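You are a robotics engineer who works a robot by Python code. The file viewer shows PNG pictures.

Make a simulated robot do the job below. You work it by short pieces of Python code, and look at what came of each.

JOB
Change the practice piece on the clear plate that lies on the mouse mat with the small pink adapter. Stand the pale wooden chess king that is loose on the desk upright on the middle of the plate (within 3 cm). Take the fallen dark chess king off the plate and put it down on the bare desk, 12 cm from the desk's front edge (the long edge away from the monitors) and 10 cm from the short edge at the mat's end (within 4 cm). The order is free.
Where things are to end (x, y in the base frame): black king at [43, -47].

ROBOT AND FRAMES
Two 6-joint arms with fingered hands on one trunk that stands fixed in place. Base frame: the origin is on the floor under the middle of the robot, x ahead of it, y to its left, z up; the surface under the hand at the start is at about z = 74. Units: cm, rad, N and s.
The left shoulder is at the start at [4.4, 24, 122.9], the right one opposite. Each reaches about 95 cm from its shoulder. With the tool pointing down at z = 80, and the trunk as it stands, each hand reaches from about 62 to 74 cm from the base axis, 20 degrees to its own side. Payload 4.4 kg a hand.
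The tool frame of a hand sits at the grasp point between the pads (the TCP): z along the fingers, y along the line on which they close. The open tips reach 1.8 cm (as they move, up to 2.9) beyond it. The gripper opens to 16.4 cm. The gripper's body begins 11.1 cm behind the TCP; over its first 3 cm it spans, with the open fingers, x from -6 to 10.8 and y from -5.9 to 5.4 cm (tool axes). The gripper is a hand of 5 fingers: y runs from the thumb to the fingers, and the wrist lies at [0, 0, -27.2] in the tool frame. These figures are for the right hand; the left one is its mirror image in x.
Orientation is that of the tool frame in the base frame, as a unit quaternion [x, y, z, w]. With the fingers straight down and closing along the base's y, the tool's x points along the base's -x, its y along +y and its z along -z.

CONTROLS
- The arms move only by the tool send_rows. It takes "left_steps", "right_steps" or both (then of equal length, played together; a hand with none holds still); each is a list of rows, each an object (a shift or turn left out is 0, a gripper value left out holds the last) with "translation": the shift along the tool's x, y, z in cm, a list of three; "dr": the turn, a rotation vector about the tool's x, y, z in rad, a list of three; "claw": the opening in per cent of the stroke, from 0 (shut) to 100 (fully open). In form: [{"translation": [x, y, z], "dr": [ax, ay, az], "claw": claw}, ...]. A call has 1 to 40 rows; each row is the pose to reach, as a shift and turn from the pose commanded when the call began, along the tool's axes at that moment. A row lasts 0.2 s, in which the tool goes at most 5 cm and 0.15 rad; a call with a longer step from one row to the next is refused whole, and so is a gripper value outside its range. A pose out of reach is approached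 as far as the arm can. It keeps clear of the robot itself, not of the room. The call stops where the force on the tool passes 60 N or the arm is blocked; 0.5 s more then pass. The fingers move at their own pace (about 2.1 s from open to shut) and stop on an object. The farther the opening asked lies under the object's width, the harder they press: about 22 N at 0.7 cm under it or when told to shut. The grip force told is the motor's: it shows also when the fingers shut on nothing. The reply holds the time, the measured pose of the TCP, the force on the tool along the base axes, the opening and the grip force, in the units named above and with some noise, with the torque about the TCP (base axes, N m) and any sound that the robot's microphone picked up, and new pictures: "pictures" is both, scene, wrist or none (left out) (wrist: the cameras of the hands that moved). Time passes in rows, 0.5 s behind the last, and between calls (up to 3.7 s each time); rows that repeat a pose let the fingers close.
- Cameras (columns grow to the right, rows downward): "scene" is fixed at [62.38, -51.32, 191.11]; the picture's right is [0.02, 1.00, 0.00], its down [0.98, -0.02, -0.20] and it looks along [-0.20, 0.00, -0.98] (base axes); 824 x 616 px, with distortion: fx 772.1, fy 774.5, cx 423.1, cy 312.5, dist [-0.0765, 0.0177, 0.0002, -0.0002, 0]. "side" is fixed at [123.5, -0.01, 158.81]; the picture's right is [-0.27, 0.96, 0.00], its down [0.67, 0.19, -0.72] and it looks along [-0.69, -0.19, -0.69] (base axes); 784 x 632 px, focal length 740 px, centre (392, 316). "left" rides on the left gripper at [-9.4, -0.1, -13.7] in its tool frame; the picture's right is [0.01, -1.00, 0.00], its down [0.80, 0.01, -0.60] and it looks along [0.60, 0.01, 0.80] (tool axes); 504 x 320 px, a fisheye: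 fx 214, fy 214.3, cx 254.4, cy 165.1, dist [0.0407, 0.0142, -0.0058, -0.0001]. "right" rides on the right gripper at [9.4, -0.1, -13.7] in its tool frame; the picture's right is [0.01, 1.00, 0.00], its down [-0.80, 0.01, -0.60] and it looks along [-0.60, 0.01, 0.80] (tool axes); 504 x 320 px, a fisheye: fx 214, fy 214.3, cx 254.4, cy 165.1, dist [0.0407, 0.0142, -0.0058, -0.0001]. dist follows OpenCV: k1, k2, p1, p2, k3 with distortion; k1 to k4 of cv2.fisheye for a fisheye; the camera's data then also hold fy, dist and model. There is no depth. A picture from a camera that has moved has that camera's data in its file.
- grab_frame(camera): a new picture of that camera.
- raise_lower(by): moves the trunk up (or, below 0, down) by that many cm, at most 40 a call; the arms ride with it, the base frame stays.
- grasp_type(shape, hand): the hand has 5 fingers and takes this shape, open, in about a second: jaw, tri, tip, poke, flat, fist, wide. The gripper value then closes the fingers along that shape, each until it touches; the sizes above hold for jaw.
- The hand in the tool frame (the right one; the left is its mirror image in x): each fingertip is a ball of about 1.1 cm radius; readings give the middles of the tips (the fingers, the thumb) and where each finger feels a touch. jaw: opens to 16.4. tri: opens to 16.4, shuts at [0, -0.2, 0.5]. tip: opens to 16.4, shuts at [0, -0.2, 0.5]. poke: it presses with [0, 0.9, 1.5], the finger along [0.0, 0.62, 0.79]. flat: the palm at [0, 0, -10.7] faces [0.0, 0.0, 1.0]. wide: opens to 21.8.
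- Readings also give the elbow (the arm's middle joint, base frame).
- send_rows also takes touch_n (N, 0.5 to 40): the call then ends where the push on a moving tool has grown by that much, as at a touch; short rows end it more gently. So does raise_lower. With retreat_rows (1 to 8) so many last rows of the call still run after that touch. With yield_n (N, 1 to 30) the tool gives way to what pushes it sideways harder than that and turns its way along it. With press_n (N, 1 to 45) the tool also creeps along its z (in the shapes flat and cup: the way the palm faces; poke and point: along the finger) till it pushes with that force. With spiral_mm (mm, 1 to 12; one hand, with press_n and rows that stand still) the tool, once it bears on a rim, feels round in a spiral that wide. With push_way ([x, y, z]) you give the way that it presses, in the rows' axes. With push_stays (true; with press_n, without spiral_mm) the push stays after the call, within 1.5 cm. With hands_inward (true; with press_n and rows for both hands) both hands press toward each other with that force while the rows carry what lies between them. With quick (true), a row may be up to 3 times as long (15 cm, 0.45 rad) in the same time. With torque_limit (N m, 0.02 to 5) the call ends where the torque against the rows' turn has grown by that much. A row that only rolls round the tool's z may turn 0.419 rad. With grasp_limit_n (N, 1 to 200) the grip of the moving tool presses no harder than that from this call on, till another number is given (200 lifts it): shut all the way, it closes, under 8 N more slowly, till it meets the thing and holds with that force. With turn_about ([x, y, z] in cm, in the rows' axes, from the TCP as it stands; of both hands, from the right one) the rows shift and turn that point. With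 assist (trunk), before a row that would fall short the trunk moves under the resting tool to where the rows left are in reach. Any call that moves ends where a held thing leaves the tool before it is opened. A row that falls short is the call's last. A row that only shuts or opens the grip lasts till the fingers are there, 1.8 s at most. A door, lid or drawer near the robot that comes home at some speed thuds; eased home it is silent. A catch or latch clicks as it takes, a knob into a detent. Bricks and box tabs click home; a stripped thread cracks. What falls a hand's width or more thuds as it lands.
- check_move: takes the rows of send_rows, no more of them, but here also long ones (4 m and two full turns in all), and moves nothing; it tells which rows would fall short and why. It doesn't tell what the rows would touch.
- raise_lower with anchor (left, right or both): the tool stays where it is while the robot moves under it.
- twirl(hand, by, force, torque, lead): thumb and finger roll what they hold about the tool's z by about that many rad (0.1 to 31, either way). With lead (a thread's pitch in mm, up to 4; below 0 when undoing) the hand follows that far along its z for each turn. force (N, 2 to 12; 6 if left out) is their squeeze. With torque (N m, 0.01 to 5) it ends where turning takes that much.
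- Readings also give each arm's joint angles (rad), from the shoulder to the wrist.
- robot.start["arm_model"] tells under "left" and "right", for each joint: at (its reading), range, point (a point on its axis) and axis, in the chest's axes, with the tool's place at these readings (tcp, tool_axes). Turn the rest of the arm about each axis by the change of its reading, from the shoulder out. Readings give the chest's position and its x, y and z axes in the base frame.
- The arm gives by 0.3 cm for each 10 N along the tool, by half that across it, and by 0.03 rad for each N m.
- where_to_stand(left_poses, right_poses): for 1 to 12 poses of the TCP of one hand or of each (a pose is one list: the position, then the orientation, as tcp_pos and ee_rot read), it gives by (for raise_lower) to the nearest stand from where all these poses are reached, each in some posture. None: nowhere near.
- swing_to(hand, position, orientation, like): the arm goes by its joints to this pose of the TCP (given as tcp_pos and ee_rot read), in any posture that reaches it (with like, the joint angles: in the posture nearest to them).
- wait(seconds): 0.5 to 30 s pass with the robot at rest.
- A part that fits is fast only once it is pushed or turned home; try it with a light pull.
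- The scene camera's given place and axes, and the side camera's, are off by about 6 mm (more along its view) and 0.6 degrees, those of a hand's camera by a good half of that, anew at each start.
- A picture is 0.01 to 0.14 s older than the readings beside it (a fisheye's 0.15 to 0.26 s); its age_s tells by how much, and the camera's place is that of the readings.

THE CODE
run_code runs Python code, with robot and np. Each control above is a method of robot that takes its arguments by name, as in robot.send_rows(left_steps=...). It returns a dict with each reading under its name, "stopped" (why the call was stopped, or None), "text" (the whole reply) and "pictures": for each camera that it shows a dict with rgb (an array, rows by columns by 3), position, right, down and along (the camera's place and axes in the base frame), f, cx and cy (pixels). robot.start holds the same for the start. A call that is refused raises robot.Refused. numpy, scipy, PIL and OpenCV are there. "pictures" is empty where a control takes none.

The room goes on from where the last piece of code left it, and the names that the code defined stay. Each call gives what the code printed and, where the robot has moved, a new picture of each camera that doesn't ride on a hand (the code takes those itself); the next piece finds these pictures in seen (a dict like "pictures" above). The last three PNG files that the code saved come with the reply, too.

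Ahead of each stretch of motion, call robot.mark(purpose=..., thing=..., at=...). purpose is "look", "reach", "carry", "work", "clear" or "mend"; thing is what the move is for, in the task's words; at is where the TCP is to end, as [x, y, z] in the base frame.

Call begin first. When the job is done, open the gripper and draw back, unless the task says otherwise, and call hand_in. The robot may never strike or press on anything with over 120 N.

Request:
begin()

```text
The code runs in /workdir/runs/start0.
t: 0.0
left_tcp_pos: [66.8, 24.13, 76.03]
left_ee_rot: [0.0, 1.0, 0.001, 0.0]
left_force: [0.6, -1.0, 0.4]
left_ft_torque: [0.0, -0.01, -0.01]
left_grip_width: 16.4
left_gripper_force: 0.1
left_shape: jaw
left_fingertips: [[-4.28, 9.3, 0.69], [-1.42, 9.33, 0.64], [1.33, 9.3, 0.58], [4.29, 9.26, 0.64], [-0.02, -9.67, 0.28]]
left_joint angles: [0.906, 0.218, 0.0, 0.833, 0.248, -1.684, 1.676]
left_elbow: [33.62, 26.87, 103.1]
right_tcp_pos: [39.58, -41.75, 99.96]
right_ee_rot: [0.0, 1.0, 0.001, 0.001]
right_force: [-0.5, -0.5, -0.5]
right_ft_torque: [-0.01, 0.01, 0.0]
right_grip_width: 16.4
right_gripper_force: 0.2
right_shape: jaw
right_fingertips: [[4.29, 9.3, 0.75], [1.35, 9.19, 0.68], [-1.41, 9.31, 0.73], [-4.3, 9.35, 0.76], [-0.01, -9.58, 0.33]]
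right_joint angles: [-0.382, 2.534, 0.0, 2.039, -0.778, 0.801, 1.801]
right_elbow: [13.64, -45.13, 148.24]
trunk travel left (down, up): [-47.4, 26.8]
chest position: [1.62, -0.09, 122.09]
chest axes: [[0.9994, 0.0001, -0.0333], [0.0, 1.0, 0.0014], [0.0333, -0.0014, 0.9994]]
at 0 s; pictures: scene, side
```

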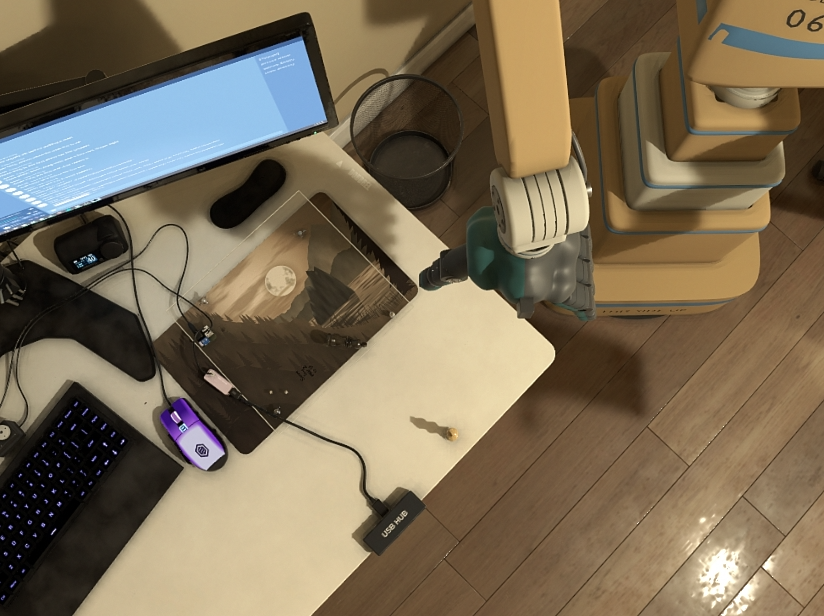

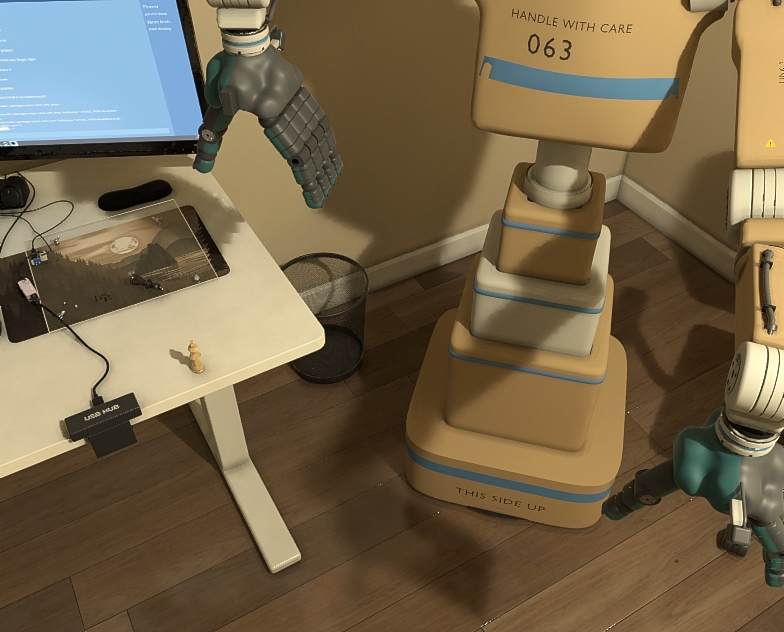

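```python
import numpy as np, cv2
from PIL import Image
print(robot.start.keys())
S=robot.start
for k,v in S['pictures'].items():
    print(k,{a:(b if a!='rgb' else b.shape) for a,b in v.items()})
print(S['arm_model'])
sc=S['pictures']['scene']['rgb']; sd=S['pictures']['side']['rgb']
def crop(img,box,s,name,gain=1):
    x0,y0,x1,y1=box
    c=img[y0:y1,x0:x1].astype(float)
    if gain!=1: c=255*(c/255)**(1/gain)
    c=cv2.resize(c.clip(0,255).astype(np.uint8),None,fx=s,fy=s,interpolation=cv2.INTER_CUBIC)
    Image.fromarray(c).save(name)
crop(sc,(140,170,480,470),3,'a.png',1.4)
crop(sd,(0,170,340,420),3,'b.png',1.4)
```

```text
dict_keys(['stopped', 'text', 't', 'left_tcp_pos', 'left_ee_rot', 'left_force', 'left_ft_torque', 'left_grip_width', 'left_gripper_force', 'left_shape', 'left_fingertips', 'left_joint angles', 'left_elbow', 'right_tcp_pos', 'right_ee_rot', 'right_force', 'right_ft_torque', 'right_grip_width', 'right_gripper_force', 'right_shape', 'right_fingertips', 'right_joint angles', 'right_elbow', 'trunk travel left (down, up)', 'chest position', 'chest axes', 'pictures', 'arm_model'])
scene {'position': array([ 62.38, -51.32, 191.11]), 'right': array([0.0194, 0.9998, 0.    ]), 'down': array([ 0.9803, -0.019 , -0.1966]), 'along': array([-0.1965,  0.0038, -0.9805]), 'f': 772.1, 'cx': 423.1, 'cy': 312.5, 'fy': 774.5, 'dist': array([-0.0765,  0.0177,  0.0002, -0.0002,  0.    ]), 'model': 'radial', 'age_s': 0.031, 'rgb': (616, 824, 3)}
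right {'position': array([ 30.07, -41.71, 113.69]), 'right': array([-0.0121,  0.9999,  0.0011]), 'down': array([0.7976, 0.0091, 0.603 ]), 'along': array([ 0.603 ,  0.0082, -0.7977]), 'f': 214.0, 'cx': 254.4, 'cy': 165.1, 'fy': 214.3, 'dist': array([ 0.0407,  0.0142, -0.0058, -0.0001]), 'model': 'fisheye', 'age_s': 0.167, 'rgb': (320, 504, 3)}
left {'position': array([76.43, 24.04, 89.53]), 'right': array([-1.110e-02, -9.999e-01, -4.000e-04]), 'down': array([-0.801 ,  0.0087,  0.5986]), 'along': array([-0.5985,  0.0069, -0.8011]), 'f': 214.0, 'cx': 254.4, 'cy': 165.1, 'fy': 214.3, 'dist': array([ 0.0407,  0.0142, -0.0058, -0.0001]), 'model': 'fisheye', 'age_s': 0.176, 'rgb': (320, 504, 3)}
side {'position': array([ 1.2350e+02, -1.0000e-02,  1.5881e+02]), 'right': array([-0.2698,  0.9629,  0.    ]), 'down': array([ 0.6669,  0.1869, -0.7213]), 'along': array([-0.6946, -0.1946, -0.6926]), 'f': 739.5, 'cx': 392.0, 'cy': 316.0, 'age_s': 0.038, 'rgb': (632, 784, 3)}
{'left': {'at': [0.90652, 0.21764, 0.0, 0.83165, 0.24836, -1.68337, 1.67499], 'range': [[-1.15192, 2.96706], [-0.40143, 2.56563], [0.0, 0.0], [0.03491, 2.51327], [-2.86234, 2.86234], [-2.00713, 2.00713], [-3.00197, 3.00197]], 'point': [[1.2, 17.21, 0.07], [2.87, 24.17, 0.86], [11.24, 25.25, -5.58], [32.65, 27.06, -18.25], [43.45, 26.71, -19.63], [65.27, 24.43, -16.28], [65.48, 24.42, -21.78]], 'axis': [[0.0019, -0.9557, -0.2942], [0.6115, -0.2317, 0.7565], [0.0, 0.0, 0.0], [-0.0632, -0.9674, -0.2451], [-0.9833, 0.1025, -0.1507], [-0.1033, -0.9946, -0.0022], [-0.0387, 0.0018, 0.9993]], 'slides': [False, False, False, False, False, False, False], 'tcp': [66.32, 24.38, -43.46], 'tool_axes': [[-0.9993, -0.0007, -0.0387], [-0.0006, 1.0, -0.0019], [0.0387, -0.0018, -0.9993]]}, 'right': {'at': [-0.3831, 2.53457, 0.0, 2.03854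, -0.77894, 0.80076, 1.80135], 'range': [[-1.15192, 2.96706], [-0.40143, 2.56563], [0.0, 0.0], [0.03491, 2.51327], [-2.86234, 2.86234], [-2.00713, 2.00713], [-3.00197, 3.00197]], 'point': [[1.2, -16.87, 0.12], [0.41, -24.02, 0.27], [2.79, -30.2, 8.56], [11.24, -44.97, 26.81], [20.76, -45.02, 21.52], [36.92, -41.39, 6.75], [37.16, -41.39, 1.26]], 'axis': [[-0.002, -0.9549, 0.2968], [-0.9298, 0.111, 0.3509], [0.0, 0.0, 0.0], [0.2911, 0.8051, 0.5167], [0.7285, 0.1636, -0.6653], [-0.2286, 0.9735, -0.0109], [0.0434, -0.0009, -0.9991]], 'slides': [False, False, False, False, False, False, False], 'tcp': [38.11, -41.41, -20.42], 'tool_axes': [[-0.9991, -0.0002, -0.0434], [-0.0002, 1.0, -0.0009], [0.0434, -0.0009, -0.9991]]}}
at 0 s; pictures: a.png, b.png
```

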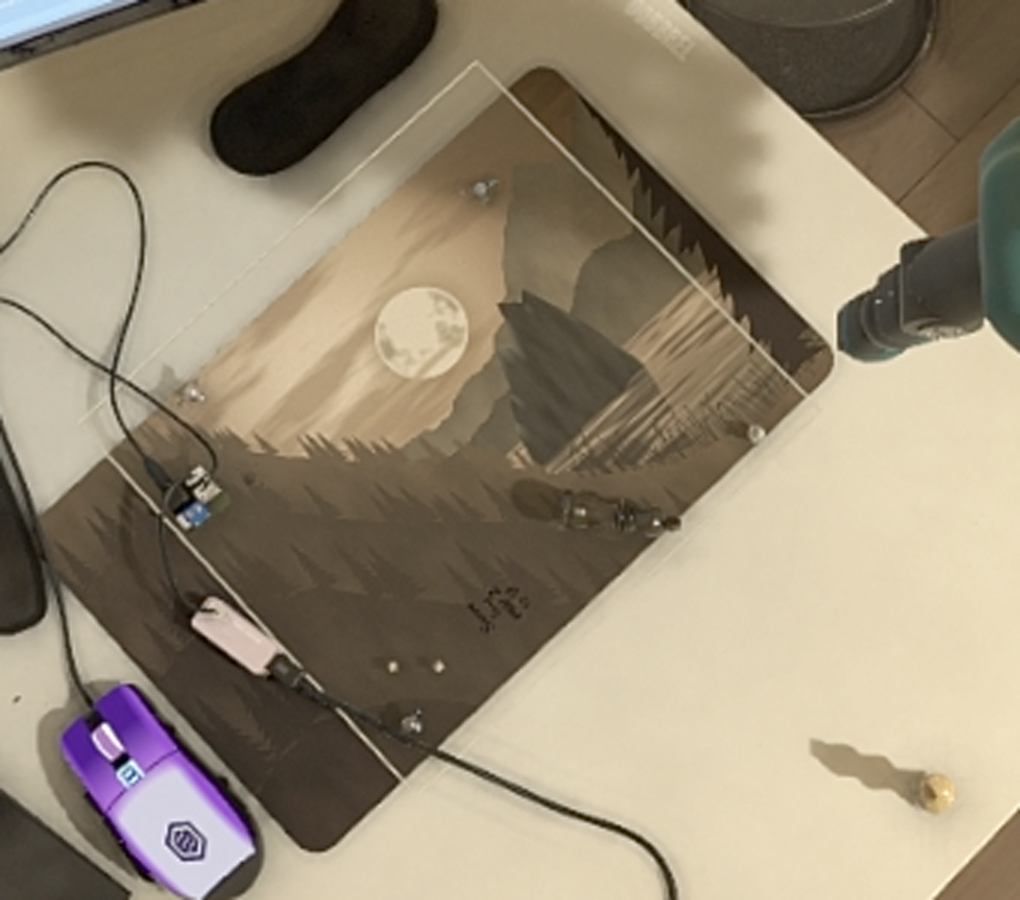

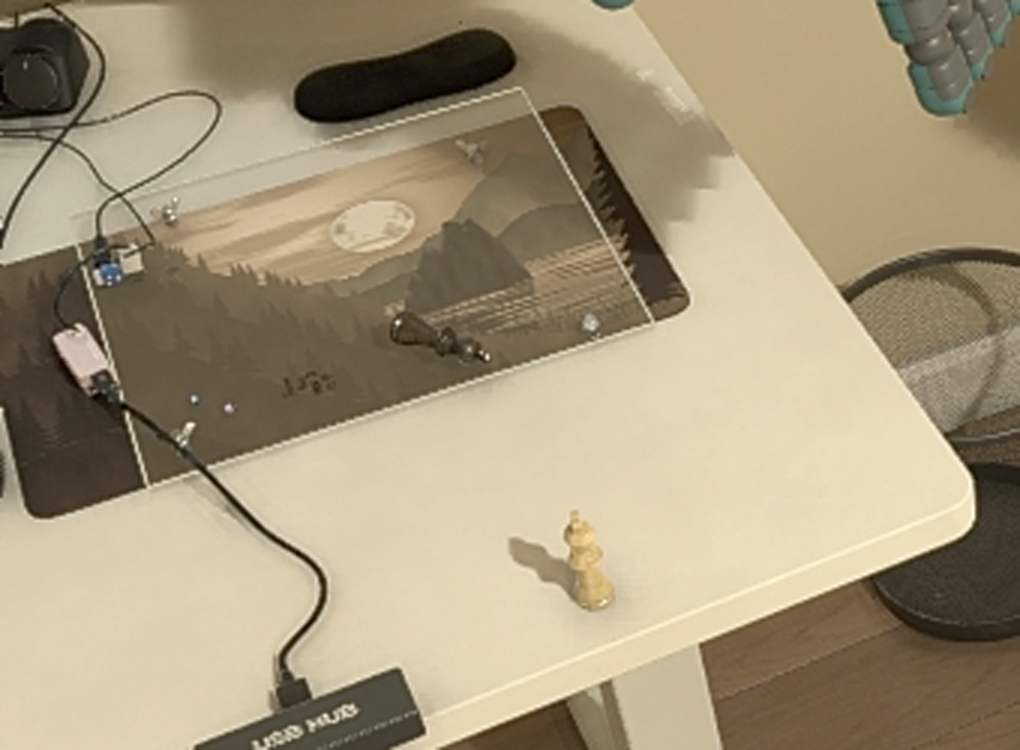

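```python
def grab(cam,n=1):
    ims=[]
    for i in range(n):
        r=robot.grab_frame(camera=cam)
        p=r['pictures'][cam]; ims.append(p['rgb'].astype(float))
    p=dict(p); p['rgb']=np.mean(ims,0)
    return p
PS=grab('scene',6); PD=grab('side',6); PR=grab('right',4)
def crop(img,box,s,gain=1,grid=0):
    x0,y0,x1,y1=box
    c=img[y0:y1,x0:x1].astype(float)
    if gain!=1: c=255*(c/255)**(1/gain)
    c=cv2.resize(c.clip(0,255).astype(np.uint8),None,fx=s,fy=s,interpolation=cv2.INTER_CUBIC)
    if grid:
        for x in range((x0//grid+1)*grid,x1,grid):
            X=int((x-x0+.5)*s); cv2.line(c,(X,0),(X,8),(0,255,255),1); cv2.putText(c,str(x),(X-12,20),0,.35,(0,255,255),1)
        for y in range((y0//grid+1)*grid,y1,grid):
            Y=int((y-y0+.5)*s); cv2.line(c,(0,Y),(8,Y),(0,255,255),1); cv2.putText(c,str(y),(10,Y+4),0,.35,(0,255,255),1)
    return c
def save(c,n): Image.fromarray(np.asarray(c).clip(0,255).astype(np.uint8)).save(n)
save(np.vstack([np.hstack([crop(PS['rgb'],(315,320,375,365),10,1.7,10),crop(PD['rgb'],(115,260,175,305),10,1.7,10)]),np.hstack([crop(PS['rgb'],(410,410,470,455),10,1,10),crop(PD['rgb'],(165,333,225,378),10,1,10)])]),'a.png')
save(crop(PR['rgb'],(0,0,504,320),2,1.3),'b.png')
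```

```text
at 0 s; pictures: a.png, b.png
```

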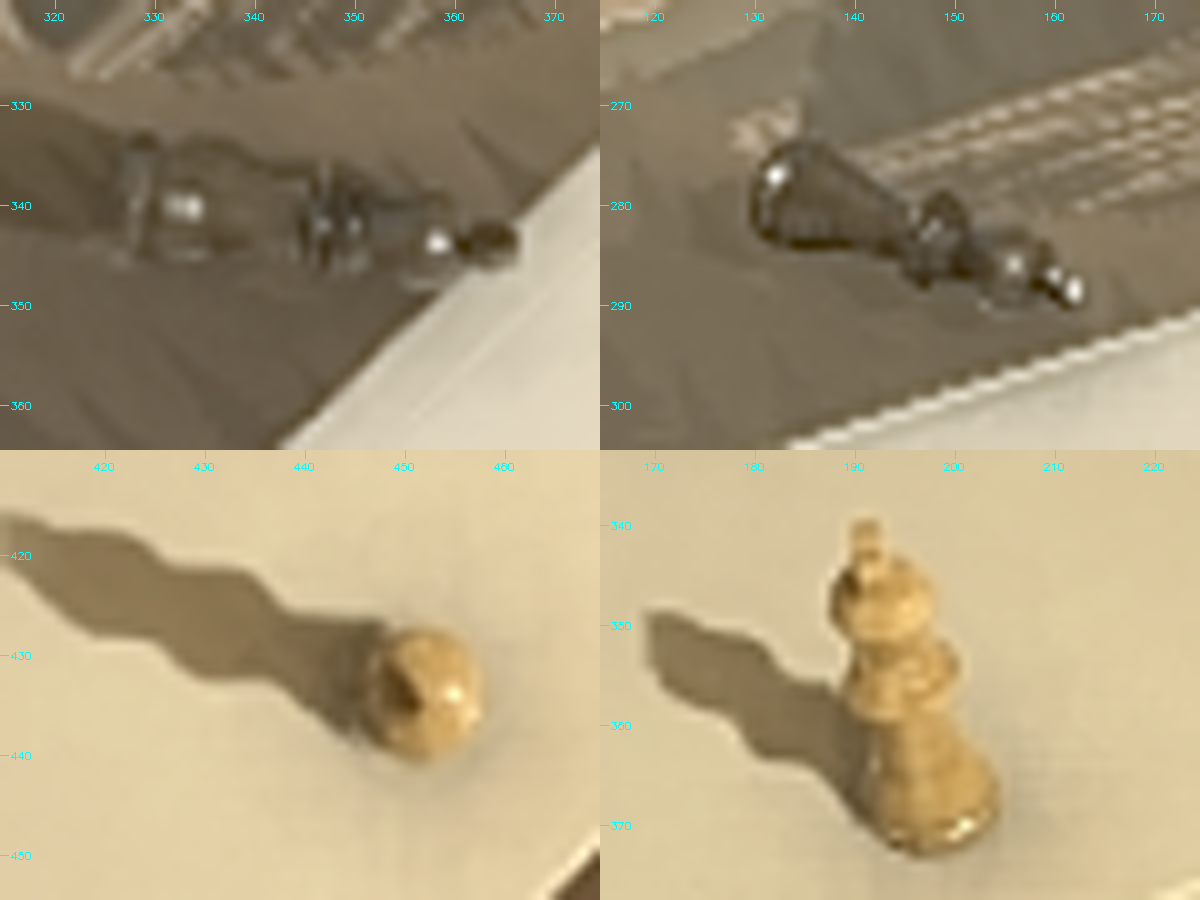

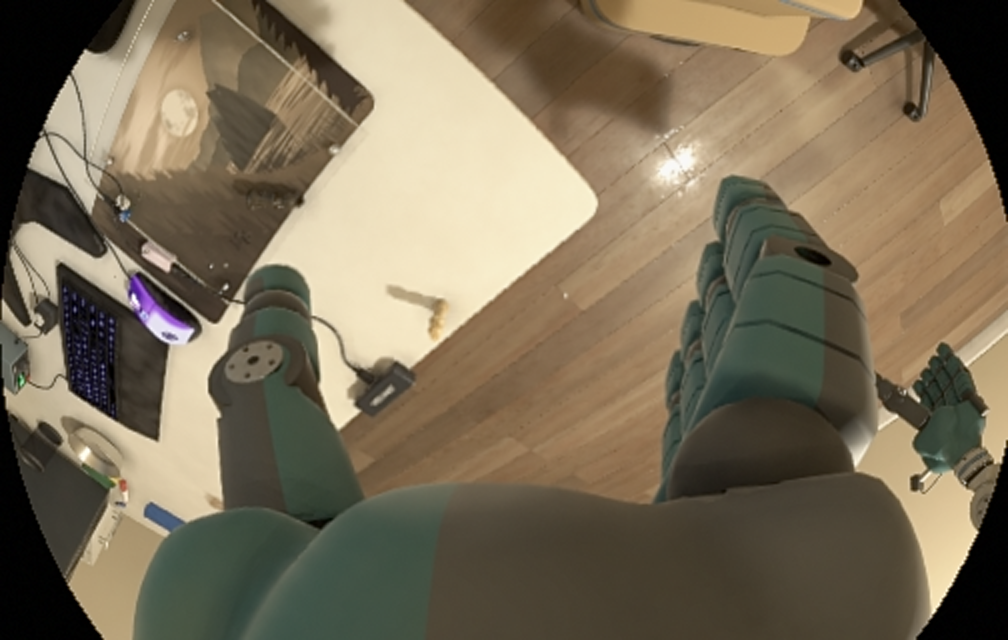

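```python
def ray(P,uv):
    u,v=uv
    fx=P['f']; fy=P.get('fy',fx)
    K=np.array([[fx,0,P['cx']],[0,fy,P['cy']],[0,0,1.]])
    m=P.get('model')
    pt=np.array([[[u,v]]],float)
    if m=='fisheye': x,y=cv2.fisheye.undistortPoints(pt,K,np.array(P['dist'],float))[0,0]
    elif m=='radial': x,y=cv2.undistortPoints(pt,K,np.array(P['dist'],float))[0,0]
    else: x,y=(u-P['cx'])/fx,(v-P['cy'])/fy
    d=x*np.array(P['right'])+y*np.array(P['down'])+np.array(P['along'])
    return np.array(P['position'],float),d/np.linalg.norm(d)
def proj(P,X):
    X=np.atleast_2d(np.array(X,float))-P['position']
    c=np.stack([X@P['right'],X@P['down'],X@P['along']],1)
    fx=P['f']; fy=P.get('fy',fx)
    K=np.array([[fx,0,P['cx']],[0,fy,P['cy']],[0,0,1.]])
    m=P.get('model')
    if m=='fisheye':
        r=np.hypot(c[:,0],c[:,1]); th=np.arctan2(r,c[:,2]); k=P['dist']
        td=th*(1+k[0]*th**2+k[1]*th**4+k[2]*th**6+k[3]*th**8)
        o=np.stack([fx*td*c[:,0]/r+P['cx'],fy*td*c[:,1]/r+P['cy']],1)
    else:
        o=cv2.projectPoints(c,np.zeros(3),np.zeros(3),K,np.array(P.get('dist',np.zeros(5)),float))[0][:,0]
    return o.squeeze()
def onz(P,uv,z):
    o,d=ray(P,uv); return o+d*(z-o[2])/d[2]
def tri(*obs):
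    A=np.zeros((3,3));b=np.zeros(3);R=[]
    for P,uv in obs:
        o,d=ray(P,uv);M=np.eye(3)-np.outer(d,d);A+=M;b+=M@o;R.append((o,M))
    X=np.linalg.solve(A,b)
    return X.round(2),[round(float(np.linalg.norm(M@(X-o))),2) for o,M in R]
np.set_printoptions(suppress=True,precision=2,linewidth=150)
T=lambda P,c,g=1.3,s=8:crop(P['rgb'],(c[0]-18,c[1]-18,c[0]+18,c[1]+18),s,g,10)
save(np.vstack([np.hstack([T(PS,c) for c in [(298,191),(411,302),(274,429),(166,311)]]),np.hstack([T(PD,c) for c in [(174,200),(217,277),(49,332),(24,242)]]),np.hstack([T(PS,c) for c in [(300,233),(391,314),(277,410),(204,301)]]),np.hstack([T(PD,c) for c in [(157,220),(197,278),(62,314),(56,240)]])]),'a.png')
print('pale top',tri((PS,(452.5,433.5)),(PD,(191,340))))
print('pale base',tri((PS,(452,434)),(PD,(197.8,367.8))))
print('dark tip',tri((PS,(366,344)),(PD,(162.5,289))))
print('dark collar',tri((PS,(347.5,341.5)),(PD,(148,283.3))))
print('dark base',tri((PS,(328,339.3)),(PD,(134,278.5))))
```

```text
pale top (array([ 58.38, -47.79,  81.79]), [0.89, 0.89])
pale base (array([ 58.31, -47.76,  75.8 ]), [1.06, 1.06])
dark tip (array([ 44.95, -60.38,  77.28]), [1.17, 1.17])
dark collar (array([ 44.6 , -63.13,  77.59]), [1.21, 1.21])
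dark base (array([ 44.19, -66.01,  77.6 ]), [1.16, 1.16])
at 0 s; pictures: a.png
```

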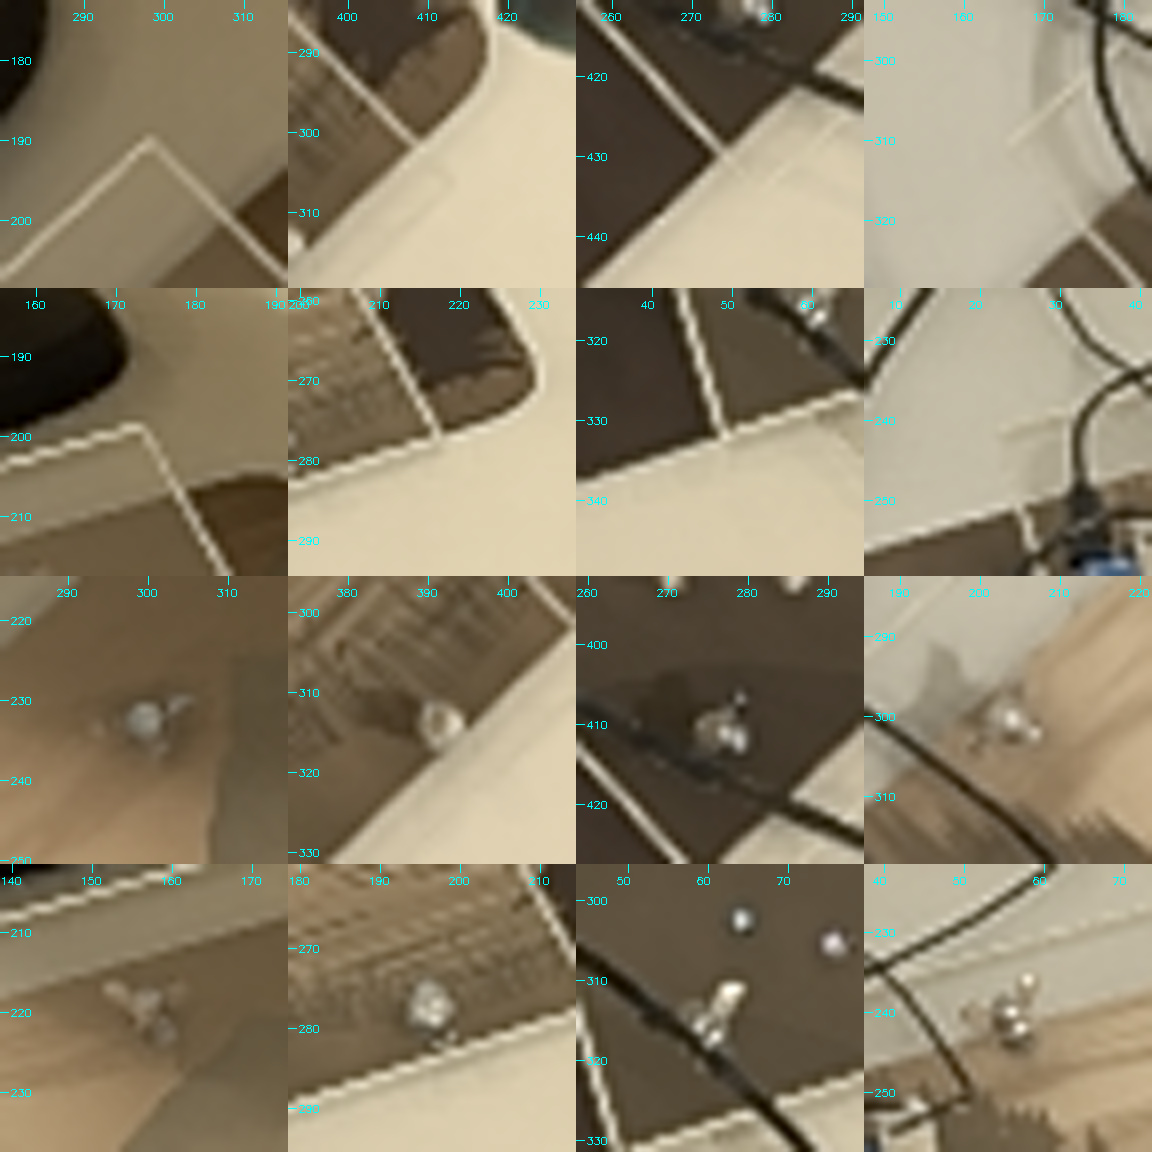

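```python
PR=grab('right',10)
save(crop(PR['rgb'],(20,0,200,170),6,1.3,10),'a.png')
save(crop(PR['rgb'],(160,70,320,215),6,1.0,10),'b.png')
from scipy.spatial.transform import Rotation as Rot
def tips(r,h):
    R=Rot.from_quat(r[h+'_ee_rot']); return np.array(r[h+'_tcp_pos'])+R.apply(np.array(r[h+'_fingertips']))
tr=tips(S,'right'); tl=tips(S,'left')
def mark(P,pts,box,s,g=1.5):
    c=crop(P['rgb'],box,s,g,10)
    for X in pts:
        u,v=proj(P,X); d=np.linalg.norm(X-P['position'])
        cv2.circle(c,(int((u-box[0]+.5)*s),int((v-box[1]+.5)*s)),int(1.1/d*P['f']*s),(255,0,0),1)
    return c
print(proj(PS,tr),proj(PD,tr),proj(PD,tl),proj(PR,tr))
save(np.vstack([np.hstack([mark(PS,tr,(405,240,485,320),6),mark(PS,tr,(540,250,620,330),6)]),np.hstack([mark(PD,tr,(170,110,250,190),6),mark(PD,tr,(280,140,360,220),6)]),np.hstack([mark(PD,tl,(590,460,670,540),6),mark(PD,tl,(704,520,784,600),6)])]),'c.png')
```

```text
[[570.87 241.  ]
 [571.51 263.84]
 [573.73 285.77]
 [575.4  308.97]
 [419.4  276.73]] [[341.48 167.18]
 [334.27 177.34]
 [328.79 188.18]
 [322.23 199.73]
 [210.79 161.36]] [[782.77 581.48]
 [780.89 559.73]
 [778.68 539.53]
 [775.99 519.19]
 [621.69 511.14]] [[372.73 107.33]
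 [362.52 140.09]
 [354.87 166.08]
 [346.66 189.19]
 [141.12 153.66]]
at 0 s; pictures: a.png, b.png, c.png
```

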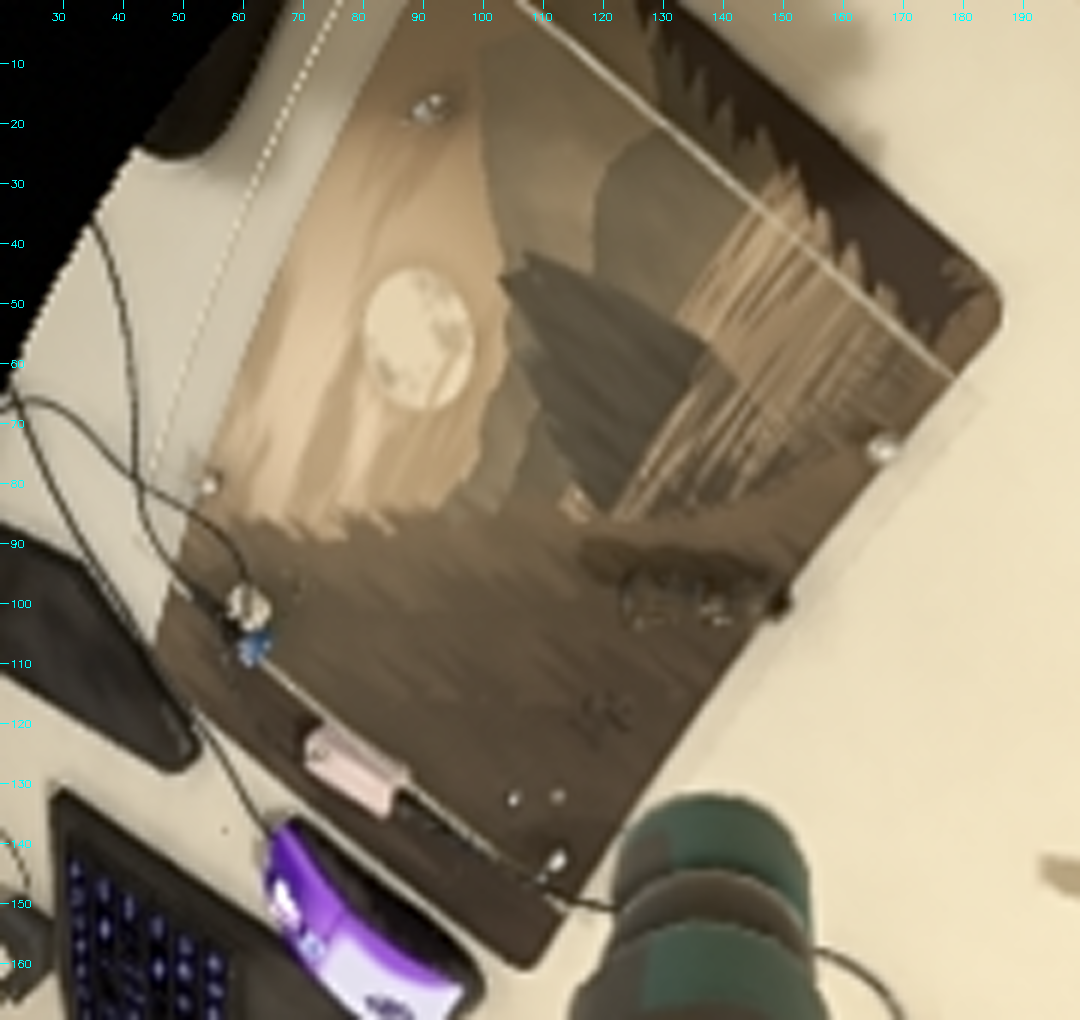

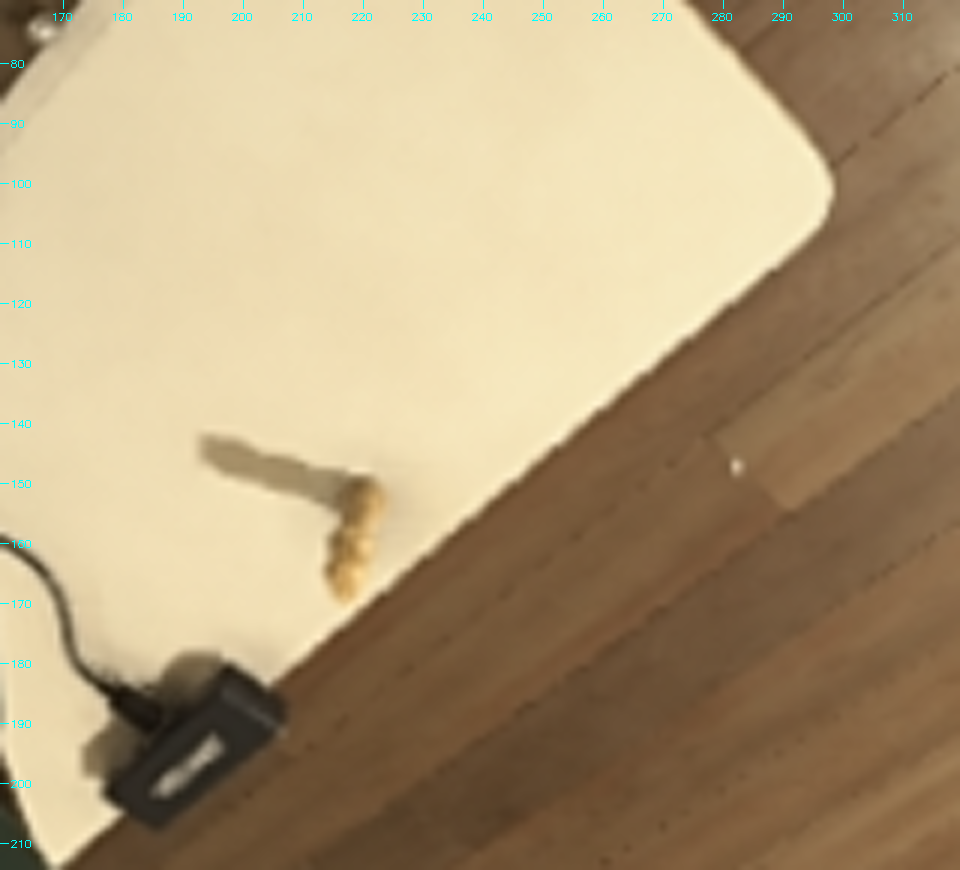

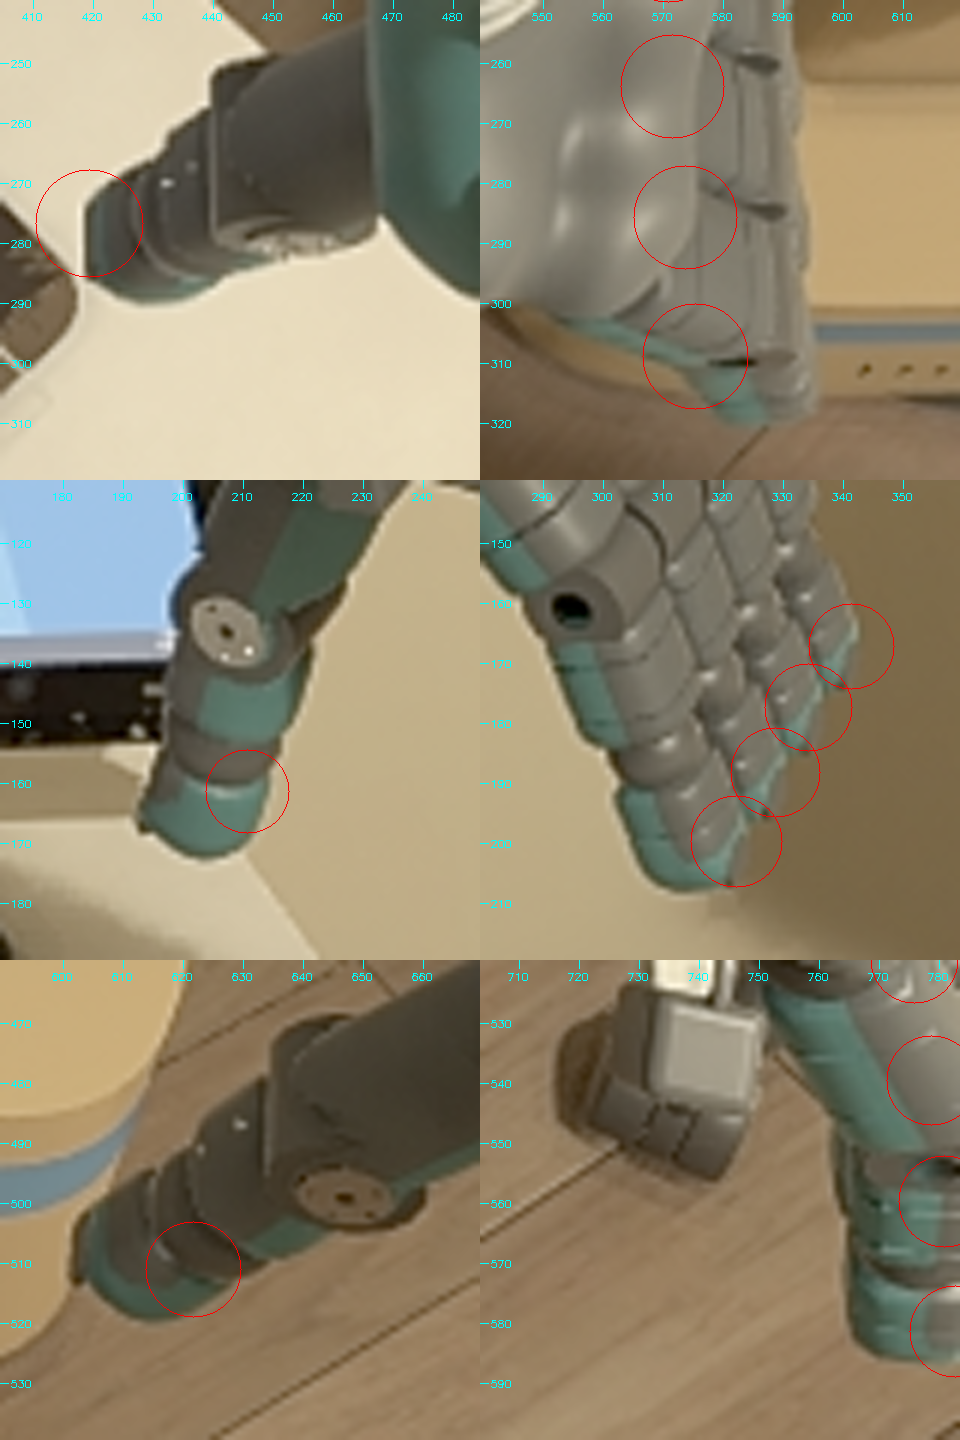

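```python
from scipy.optimize import least_squares
def adj(P,p):
    Q=dict(P); R=Rot.from_rotvec(p[3:6])
    Q['position']=np.array(P['position'])+p[:3]
    for k in('right','down','along'): Q[k]=R.apply(P[k])
    return Q
cams={'s':PS,'d':PD,'r':PR}
obs={
'moon':{'s':(279.9,280.5),'d':(123.5,244.8),'r':(89.2,55.8)},
'sc1':{'s':(270.5,391.5),'d':(64.2,302.5),'r':(105.2,132.7)},
'sc2':{'s':(285.8,391.5),'d':(75.8,305.5),'r':(112.5,132.2)},
'n1':{'s':(299.7,232.6),'d':(157,218.7),'r':(91,17.5)},
'n2':{'s':(391.6,313.8),'d':(196.3,277),'r':(166.7,74.3)},
'n4':{'s':(204,300.5),'d':(55.8,240),'r':(54.3,80)},
'A':{'s':(298.2,190),'d':(173.2,199)},
'B':{'s':(413.3,306.3),'d':(217.8,277.3)},
'C':{'s':(277.3,434.5),'d':(49.3,332.3)},
'D':{'s':(165.5,310.5),'d':(22.3,241.8)},
'ptop':{'s':(452.5,433.5),'d':(191.3,340.3),'r':(216.8,169.3)},
'pbase':{'s':(452,434),'d':(197.8,367.8),'r':(220,152.3)},
'dtip':{'s':(366,344),'d':(162.5,289),'r':(151,100.3)},
'dcol':{'s':(347.5,341.5),'d':(148,283.3)},
'dbase':{'s':(328,339.3),'d':(134,278.5)},
'hub':{'s':(395,523),'d':(101.5,411),'r':(190.8,197)},
}
known=[(tr[4],'s',(428.5,280.5),2),(tr[4],'d',(203.5,164),2),(tr[3],'d',(314,200.5),2),(tr[3],'s',(585,311),3),(tl[4],'d',(613,511),2),(tl[0],'d',(773,578),3)]
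names=list(obs); cn=list(cams)
X0=np.array([tri(*[(cams[c],uv) for c,uv in obs[n].items()])[0] for n in names])
sig={'s':(.45,.0075),'d':(.45,.0075),'r':(.25,.004)}
def res(p):
    C={c:adj(cams[c],p[6*i:6*i+6]) for i,c in enumerate(cn)}
    X=p[6*len(cn):].reshape(-1,3); r=[]
    for i,c in enumerate(cn): r+=list(p[6*i:6*i+3]/sig[c][0])+list(p[6*i+3:6*i+6]/sig[c][1])
    for n,x in zip(names,X):
        for c,uv in obs[n].items(): r+=list((proj(C[c],x)-uv)/(0.6 if n!='hub' else 1.5))
    for x,c,uv,s in known: r+=list((proj(C[c],x)-uv)/s)
    return np.array(r)
sol=least_squares(res,np.r_[np.zeros(18),X0.ravel()],loss='soft_l1')
p=sol.x; CAL={c:p[6*i:6*i+6] for i,c in enumerate(cn)}
for c in cn: print(c,CAL[c][:3],np.degrees(CAL[c][3:]))
C={c:adj(cams[c],CAL[c]) for c in cn}
X=dict(zip(names,p[18:].reshape(-1,3)))
for n in names: print(n,X[n],[ (proj(C[c],X[n])-uv).round(1).tolist() for c,uv in obs[n].items()])
for x,c,uv,s in known: print(proj(C[c],x)-uv)
print('plate centre',np.mean([X[k] for k in 'ABCD'],0),[np.linalg.norm(X[a]-X[b]) for a,b in['AB','BC','CD','DA']])
for uv in [(315,612),(440,480),(548,368),(545,336),(400,202),(335,142)]: print(uv,onz(C['s'],uv,74))
```

```text
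s [-0.02  0.06  0.04] [-0.79  0.3   0.36]
d [ 0.01 -0.14  0.22] [ 0.26  0.04 -0.7 ]
r [0.18 0.3  0.04] [ 0.11 -0.03  0.25]
moon [ 32.78 -74.99  74.13] [[-0.1, -0.1], [0.1, 0.0], [0.1, 0.1]]
sc1 [ 50.31 -75.74  75.21] [[0.2, 0.3], [-0.2, -0.2], [-0.1, -0.5]]
sc2 [ 50.36 -73.49  75.17] [[-0.2, 0.5], [0.2, -0.4], [0.3, -0.3]]
n1 [ 25.41 -71.79  75.37] [[-0.0, -0.1], [0.2, 0.2], [-0.3, 0.2]]
n2 [ 38.61 -57.4   75.19] [[-0.1, 0.0], [0.1, -0.0], [-0.0, 0.0]]
n4 [ 36.01 -86.58  75.21] [[-0.0, -0.2], [0.2, 0.3], [-0.3, 0.3]]
A [ 18.18 -72.26  74.94] [[0.0, -0.0], [-0.0, 0.0]]
B [ 37.4  -54.04  74.87] [[0.1, -0.1], [-0.2, 0.1]]
C [ 56.63 -74.69  74.53] [[0.3, -0.3], [-0.5, 0.1]]
D [ 37.43 -92.8   74.66] [[-0.1, 0.1], [0.1, -0.0]]
ptop [ 56.99 -48.49  80.04] [[0.3, -0.8], [-0.4, 0.4], [-0.1, 0.3]]
pbase [ 56.9  -48.54  73.95] [[-0.5, 0.1], [0.3, -0.1], [0.2, 0.1]]
dtip [ 43.35 -61.29  75.65] [[-0.1, 0.3], [-0.1, -0.3], [0.4, -0.3]]
dcol [ 42.94 -64.09  75.88] [[-0.2, 0.1], [0.2, -0.1]]
dbase [ 42.53 -67.02  75.92] [[0.1, -0.1], [-0.1, 0.0]]
hub [ 69.64 -57.08  75.85] [[-0.3, -0.2], [0.1, 0.1], [0.4, 0.3]]
[1.98 0.34]
[-1.81 -1.14]
[-0.27  0.53]
[1.67 2.59]
[ 0.66 -1.  ]
[0.27 0.53]
plate centre [ 37.41 -73.45  74.75] [np.float64(26.488895026589677), np.float64(28.21633701670515), np.float64(26.395455159612972), np.float64(28.1459660311415)]
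(315, 612) [ 82.33 -68.87  74.  ]
(440, 480) [ 63.64 -50.39  74.  ]
(548, 368) [ 47.17 -33.61  74.  ]
(545, 336) [ 42.22 -33.85  74.  ]
(400, 202) [ 20.2  -56.03  74.  ]
(335, 142) [  9.67 -66.59  74.  ]
at 0 s; pictures: none, as the robot has not moved
```

```python
print('monitor low corner',tri((C['s'],(337,124)),(C['d'],(204,153))))
for z in (105,110,115,120): print(z,onz(C['s'],(309,13),z),onz(C['s'],(0,115),z))
print(onz(C['s'],(0,245),84))
def Rdown(yaw_deg,tilt_deg=0):
    return Rot.from_euler('z',yaw_deg,degrees=True)*Rot.from_quat([0,1,0,0])*Rot.from_euler('x',tilt_deg,degrees=True)
CMD={'p':np.array(S['right_tcp_pos'],float),'R':Rot.from_quat(S['right_ee_rot']),'c':100.}
def torows(poses):
    rows=[]
    for p,R,c in poses:
        rows.append({'translation':CMD['R'].inv().apply(np.array(p)-CMD['p']).round(4).tolist(),'dr':(CMD['R'].inv()*R).as_rotvec().round(5).tolist(),'claw':float(round(c,2))})
    return rows
for yaw in (82,-98):
    poses=[((42.9,-64.3,86),Rdown(yaw),40),((42.9,-64.3,76.8),Rdown(yaw),40),((43,-64,84),Rdown(yaw),40),((43,-47,84),Rdown(yaw),40),((43,-47,76),Rdown(yaw),40),((43,-47,88),Rdown(yaw),40),((57,-48.5,88),Rdown(yaw),40),((57,-48.5,78),Rdown(yaw),40),((57,-48.5,86),Rdown(yaw),40),((37.4,-73.5,86),Rdown(yaw),40),((37.4,-73.5,79),Rdown(yaw),40)]
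    print(yaw,robot.check_move(right_steps=torows(poses))['text'])
# arm model
AM=S['arm_model']['right']; CP=np.array(S['chest position']); CA=np.array(S['chest axes']).T
def fk(q):
    pts=np.array(AM['point'],float); ax=np.array(AM['axis'],float); tcp=np.array(AM['tcp'],float); Rt=np.array(AM['tool_axes'],float).T
    for i in range(7):
        if i==2: continue
        R=Rot.from_rotvec(ax[i]/np.linalg.norm(ax[i])*(q[i]-AM['at'][i])); o=pts[i].copy()
        pts[i+1:]=R.apply(pts[i+1:]-o)+o if i<6 else pts[i+1:]
        if i<6: ax[i+1:]=R.apply(ax[i+1:])
        tcp=R.apply(tcp-o)+o; Rt=R.as_matrix()@Rt
    return CP+pts@CA.T,CP+CA@tcp,Rot.from_matrix(CA@Rt)
q=np.array(S['right_joint angles']); print(fk(q)[1],fk(q)[2].as_quat())
def ik(p,R,q0):
    def f(q):
        _,t,r=fk(q); return np.r_[t-p,30*(r.inv()*R).as_rotvec(),q[2]]
    return least_squares(f,q0).x
for p_,yaw in [((41,-53,93),40),((42.9,-64.3,86),82),((42.9,-64.3,76.8),82),((43,-47,76),82),((57,-48.5,78),82),((37.4,-73.5,79),82)]:
    q=ik(np.array(p_),Rdown(yaw),q); P_=fk(q)[0]; print(p_,q,'elbow',P_[3],'wrist',P_[5])
```

```text
monitor low corner (array([ 11.56, -66.09,  82.87]), [1.22, 1.22])
105 [  6.04 -66.08 105.  ] [  18.7  -104.68  105.  ]
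110 [  9.31 -65.22 110.  ] [  21.23 -101.58  110.  ]
115 [ 12.58 -64.36 115.  ] [ 23.76 -98.48 115.  ]
120 [ 15.84 -63.5  120.  ] [ 26.3  -95.38 120.  ]
[  29.06 -115.31   84.  ]
82 right hand would fall short: row 1, 2, 3, 4, 5, 6, 7, 8, 9, 10, 11 (row 1: joint 2 at its end (1 is at the shoulder); short by 4.5 cm and 0.227 rad; another posture of the arm reaches the last pose; with assist the robot looks for a place from which the rows are in reach)
right fingertips at the last pose, as now bent (base frame): [[27.4, -76.4, 78.5], [27.8, -73.5, 78.5], [28.2, -70.7, 78.5], [28.6, -67.9, 78.5], [46.7, -74.8, 78.8]]
-98 right hand would fall short: row 1, 2, 3, 4, 5, 6, 7, 8, 9, 10, 11 (row 1: joint 2 at its end (1 is at the shoulder); short by 4.5 cm and 0.279 rad; another posture of the arm reaches the last pose; with assist the robot looks for a place from which the rows are in reach)
right fingertips at the last pose, as now bent (base frame): [[47.0, -70.5, 78.5], [46.6, -73.3, 78.5], [46.2, -76.1, 78.5], [45.8, -79.0, 78.5], [27.7, -72.1, 78.8]]
[ 39.03 -41.42 100.38] [-0.    1.    0.    0.01]
(41, -53, 93) [-0.75  2.5   0.    1.72 -0.62  0.71  0.71] elbow [ 18.32 -47.52 143.23] wrist [ 40.99 -53.01 120.19]
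(42.9, -64.3, 86) [-1.27  2.63 -0.    1.21  0.02  0.76 -0.64] elbow [ 25.26 -46.97 134.71] wrist [ 42.89 -64.31 113.19]
(42.9, -64.3, 76.8) [-1.58  2.78 -0.    1.04  0.4   0.72 -0.84] elbow [ 28.76 -45.22 126.58] wrist [ 42.89 -64.31 103.99]
(43, -47, 76) [-1.3   2.99 -0.    1.58  0.48  0.38 -0.74] elbow [ 32.64 -36.7  132.54] wrist [ 42.99 -47.01 103.19]
(57, -48.5, 78) [-1.54  3.12 -0.    0.86  0.38  0.85 -0.45] elbow [ 34.4  -34.86 124.63] wrist [ 56.99 -48.51 105.19]
(37.4, -73.5, 79) [-1.73  2.64 -0.    0.83  0.44  0.88 -0.99] elbow [ 24.67 -49.69 124.79] wrist [ 37.39 -73.51 106.19]
at 0 s; pictures: scene, side
```

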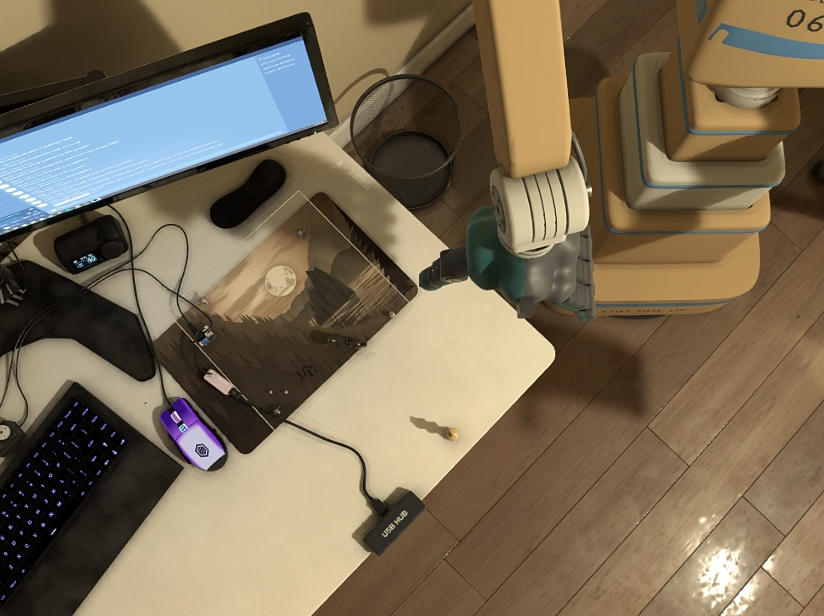

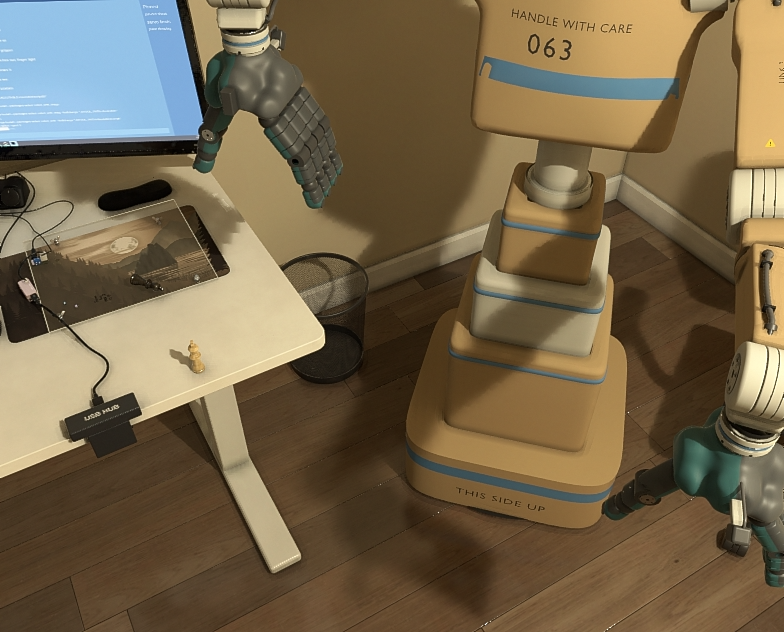

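```python
RG=np.array(AM['range']); idx=[0,1,3,4,5,6]
def fk_fast(q,dz=0):
    pts=np.array(AM['point'],float); ax=np.array(AM['axis'],float)
    R=np.eye(3); t=np.zeros(3); out=[]
    for i in range(7):
        out.append(R@pts[i]+t)
        if i==2: continue
        Ri=cv2.Rodrigues(ax[i]/np.linalg.norm(ax[i])*(q[i]-AM['at'][i]))[0]
        t=t+R@(pts[i]-Ri@pts[i]); R=R@Ri
    o=CP+[0,0,dz]
    return o+np.array(out)@CA.T,o+CA@(R@np.array(AM['tcp'])+t),CA@R@np.array(AM['tool_axes']).T
def ikb(p,R,q0,dz=0):
    Rm=R.as_matrix()
    def f(x):
        q=np.zeros(7);q[idx]=x
        _,t,r=fk_fast(q,dz); return np.r_[t-p,20*(r-Rm).ravel()]
    s=least_squares(f,np.clip(np.array(q0)[idx],RG[idx,0]+1e-3,RG[idx,1]-1e-3),bounds=(RG[idx,0],RG[idx,1]),max_nfev=60)
    q=np.zeros(7);q[idx]=s.x
    return q,np.sqrt(2*s.cost)
rng=np.random.default_rng(0)
def allik(p,R,dz=0,n=25):
    sols=[]
    for i in range(n):
        q,e=ikb(np.array(p,float),R,rng.uniform(RG[:,0],RG[:,1]),dz)
        if e<0.3 and not any(np.abs(q-s).max()<.05 for s in sols): sols.append(q)
    return sols
for p_,yaw in [((39.58,-41.75,99.96),0),((42.9,-64.3,88),82),((42.9,-64.3,88),-98),((42.9,-64.3,76.8),82),((43,-47,76),82),((57,-48.5,78),82),((37.4,-73.5,79),82)]:
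    print(p_,yaw)
    for q in allik(p_,Rdown(yaw)): print('   ',q,'elbow',fk_fast(q)[0][3])
def P7(p,R): return list(map(float,p))+R.as_quat().tolist()
print(robot.where_to_stand(right_poses=[P7(p_,Rdown(82)) for p_ in [(42.9,-64.3,88),(42.9,-64.3,76.8),(43,-47,76),(43,-47,88),(57,-48.5,78),(57,-48.5,88),(37.4,-73.5,79),(37.4,-73.5,90)]])['text'])
```

```text
(39.58, -41.75, 99.96) 0
    [-0.42  2.57  0.    2.01 -0.73  0.78  1.75] elbow [ 14.74 -44.32 148.58]
    [ 0.38  1.26  0.    2.06 -1.66  2.01  2.21] elbow [ 13.88 -56.98 113.63]
    [-0.42  2.57  0.    2.01  2.41 -0.78 -1.39] elbow [ 14.74 -44.32 148.58]
    [ 0.38  1.26  0.    2.06  1.48 -2.01 -0.93] elbow [ 13.88 -56.98 113.61]
(42.9, -64.3, 88) 82
    [ 0.24  1.24  0.    1.36 -1.93  1.71  0.01] elbow [ 11.06 -57.22 111.89]
(42.9, -64.3, 88) -98
    [ 0.24  1.24  0.    1.36  1.21 -1.71  0.01] elbow [ 11.07 -57.21 111.87]
(42.9, -64.3, 76.8) 82
    [ 0.23  1.04  0.    1.22 -2.13  1.58 -0.09] elbow [ 11.73 -54.24 105.35]
(43, -47, 76) 82
    [ 0.16  0.8   0.    1.69 -2.32  1.79  0.28] elbow [ 10.67 -49.31  98.26]
    [ 0.17  0.8   0.    1.69  0.82 -1.79 -2.86] elbow [ 10.68 -49.29  98.25]
(57, -48.5, 78) 82
    [ 0.6   0.67  0.    1.12 -2.53  1.77  0.04] elbow [ 24.8  -43.65 101.38]
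(37.4, -73.5, 79) 82
    [ 0.16  1.2   0.    1.04 -1.96  1.5  -0.31] elbow [  9.4  -56.85 109.82]
    [ 0.16  1.2   0.    1.04  1.19 -1.5   2.83] elbow [  9.41 -56.84 109.8 ]
by: 0.0
at 0 s; pictures: scene, side
```

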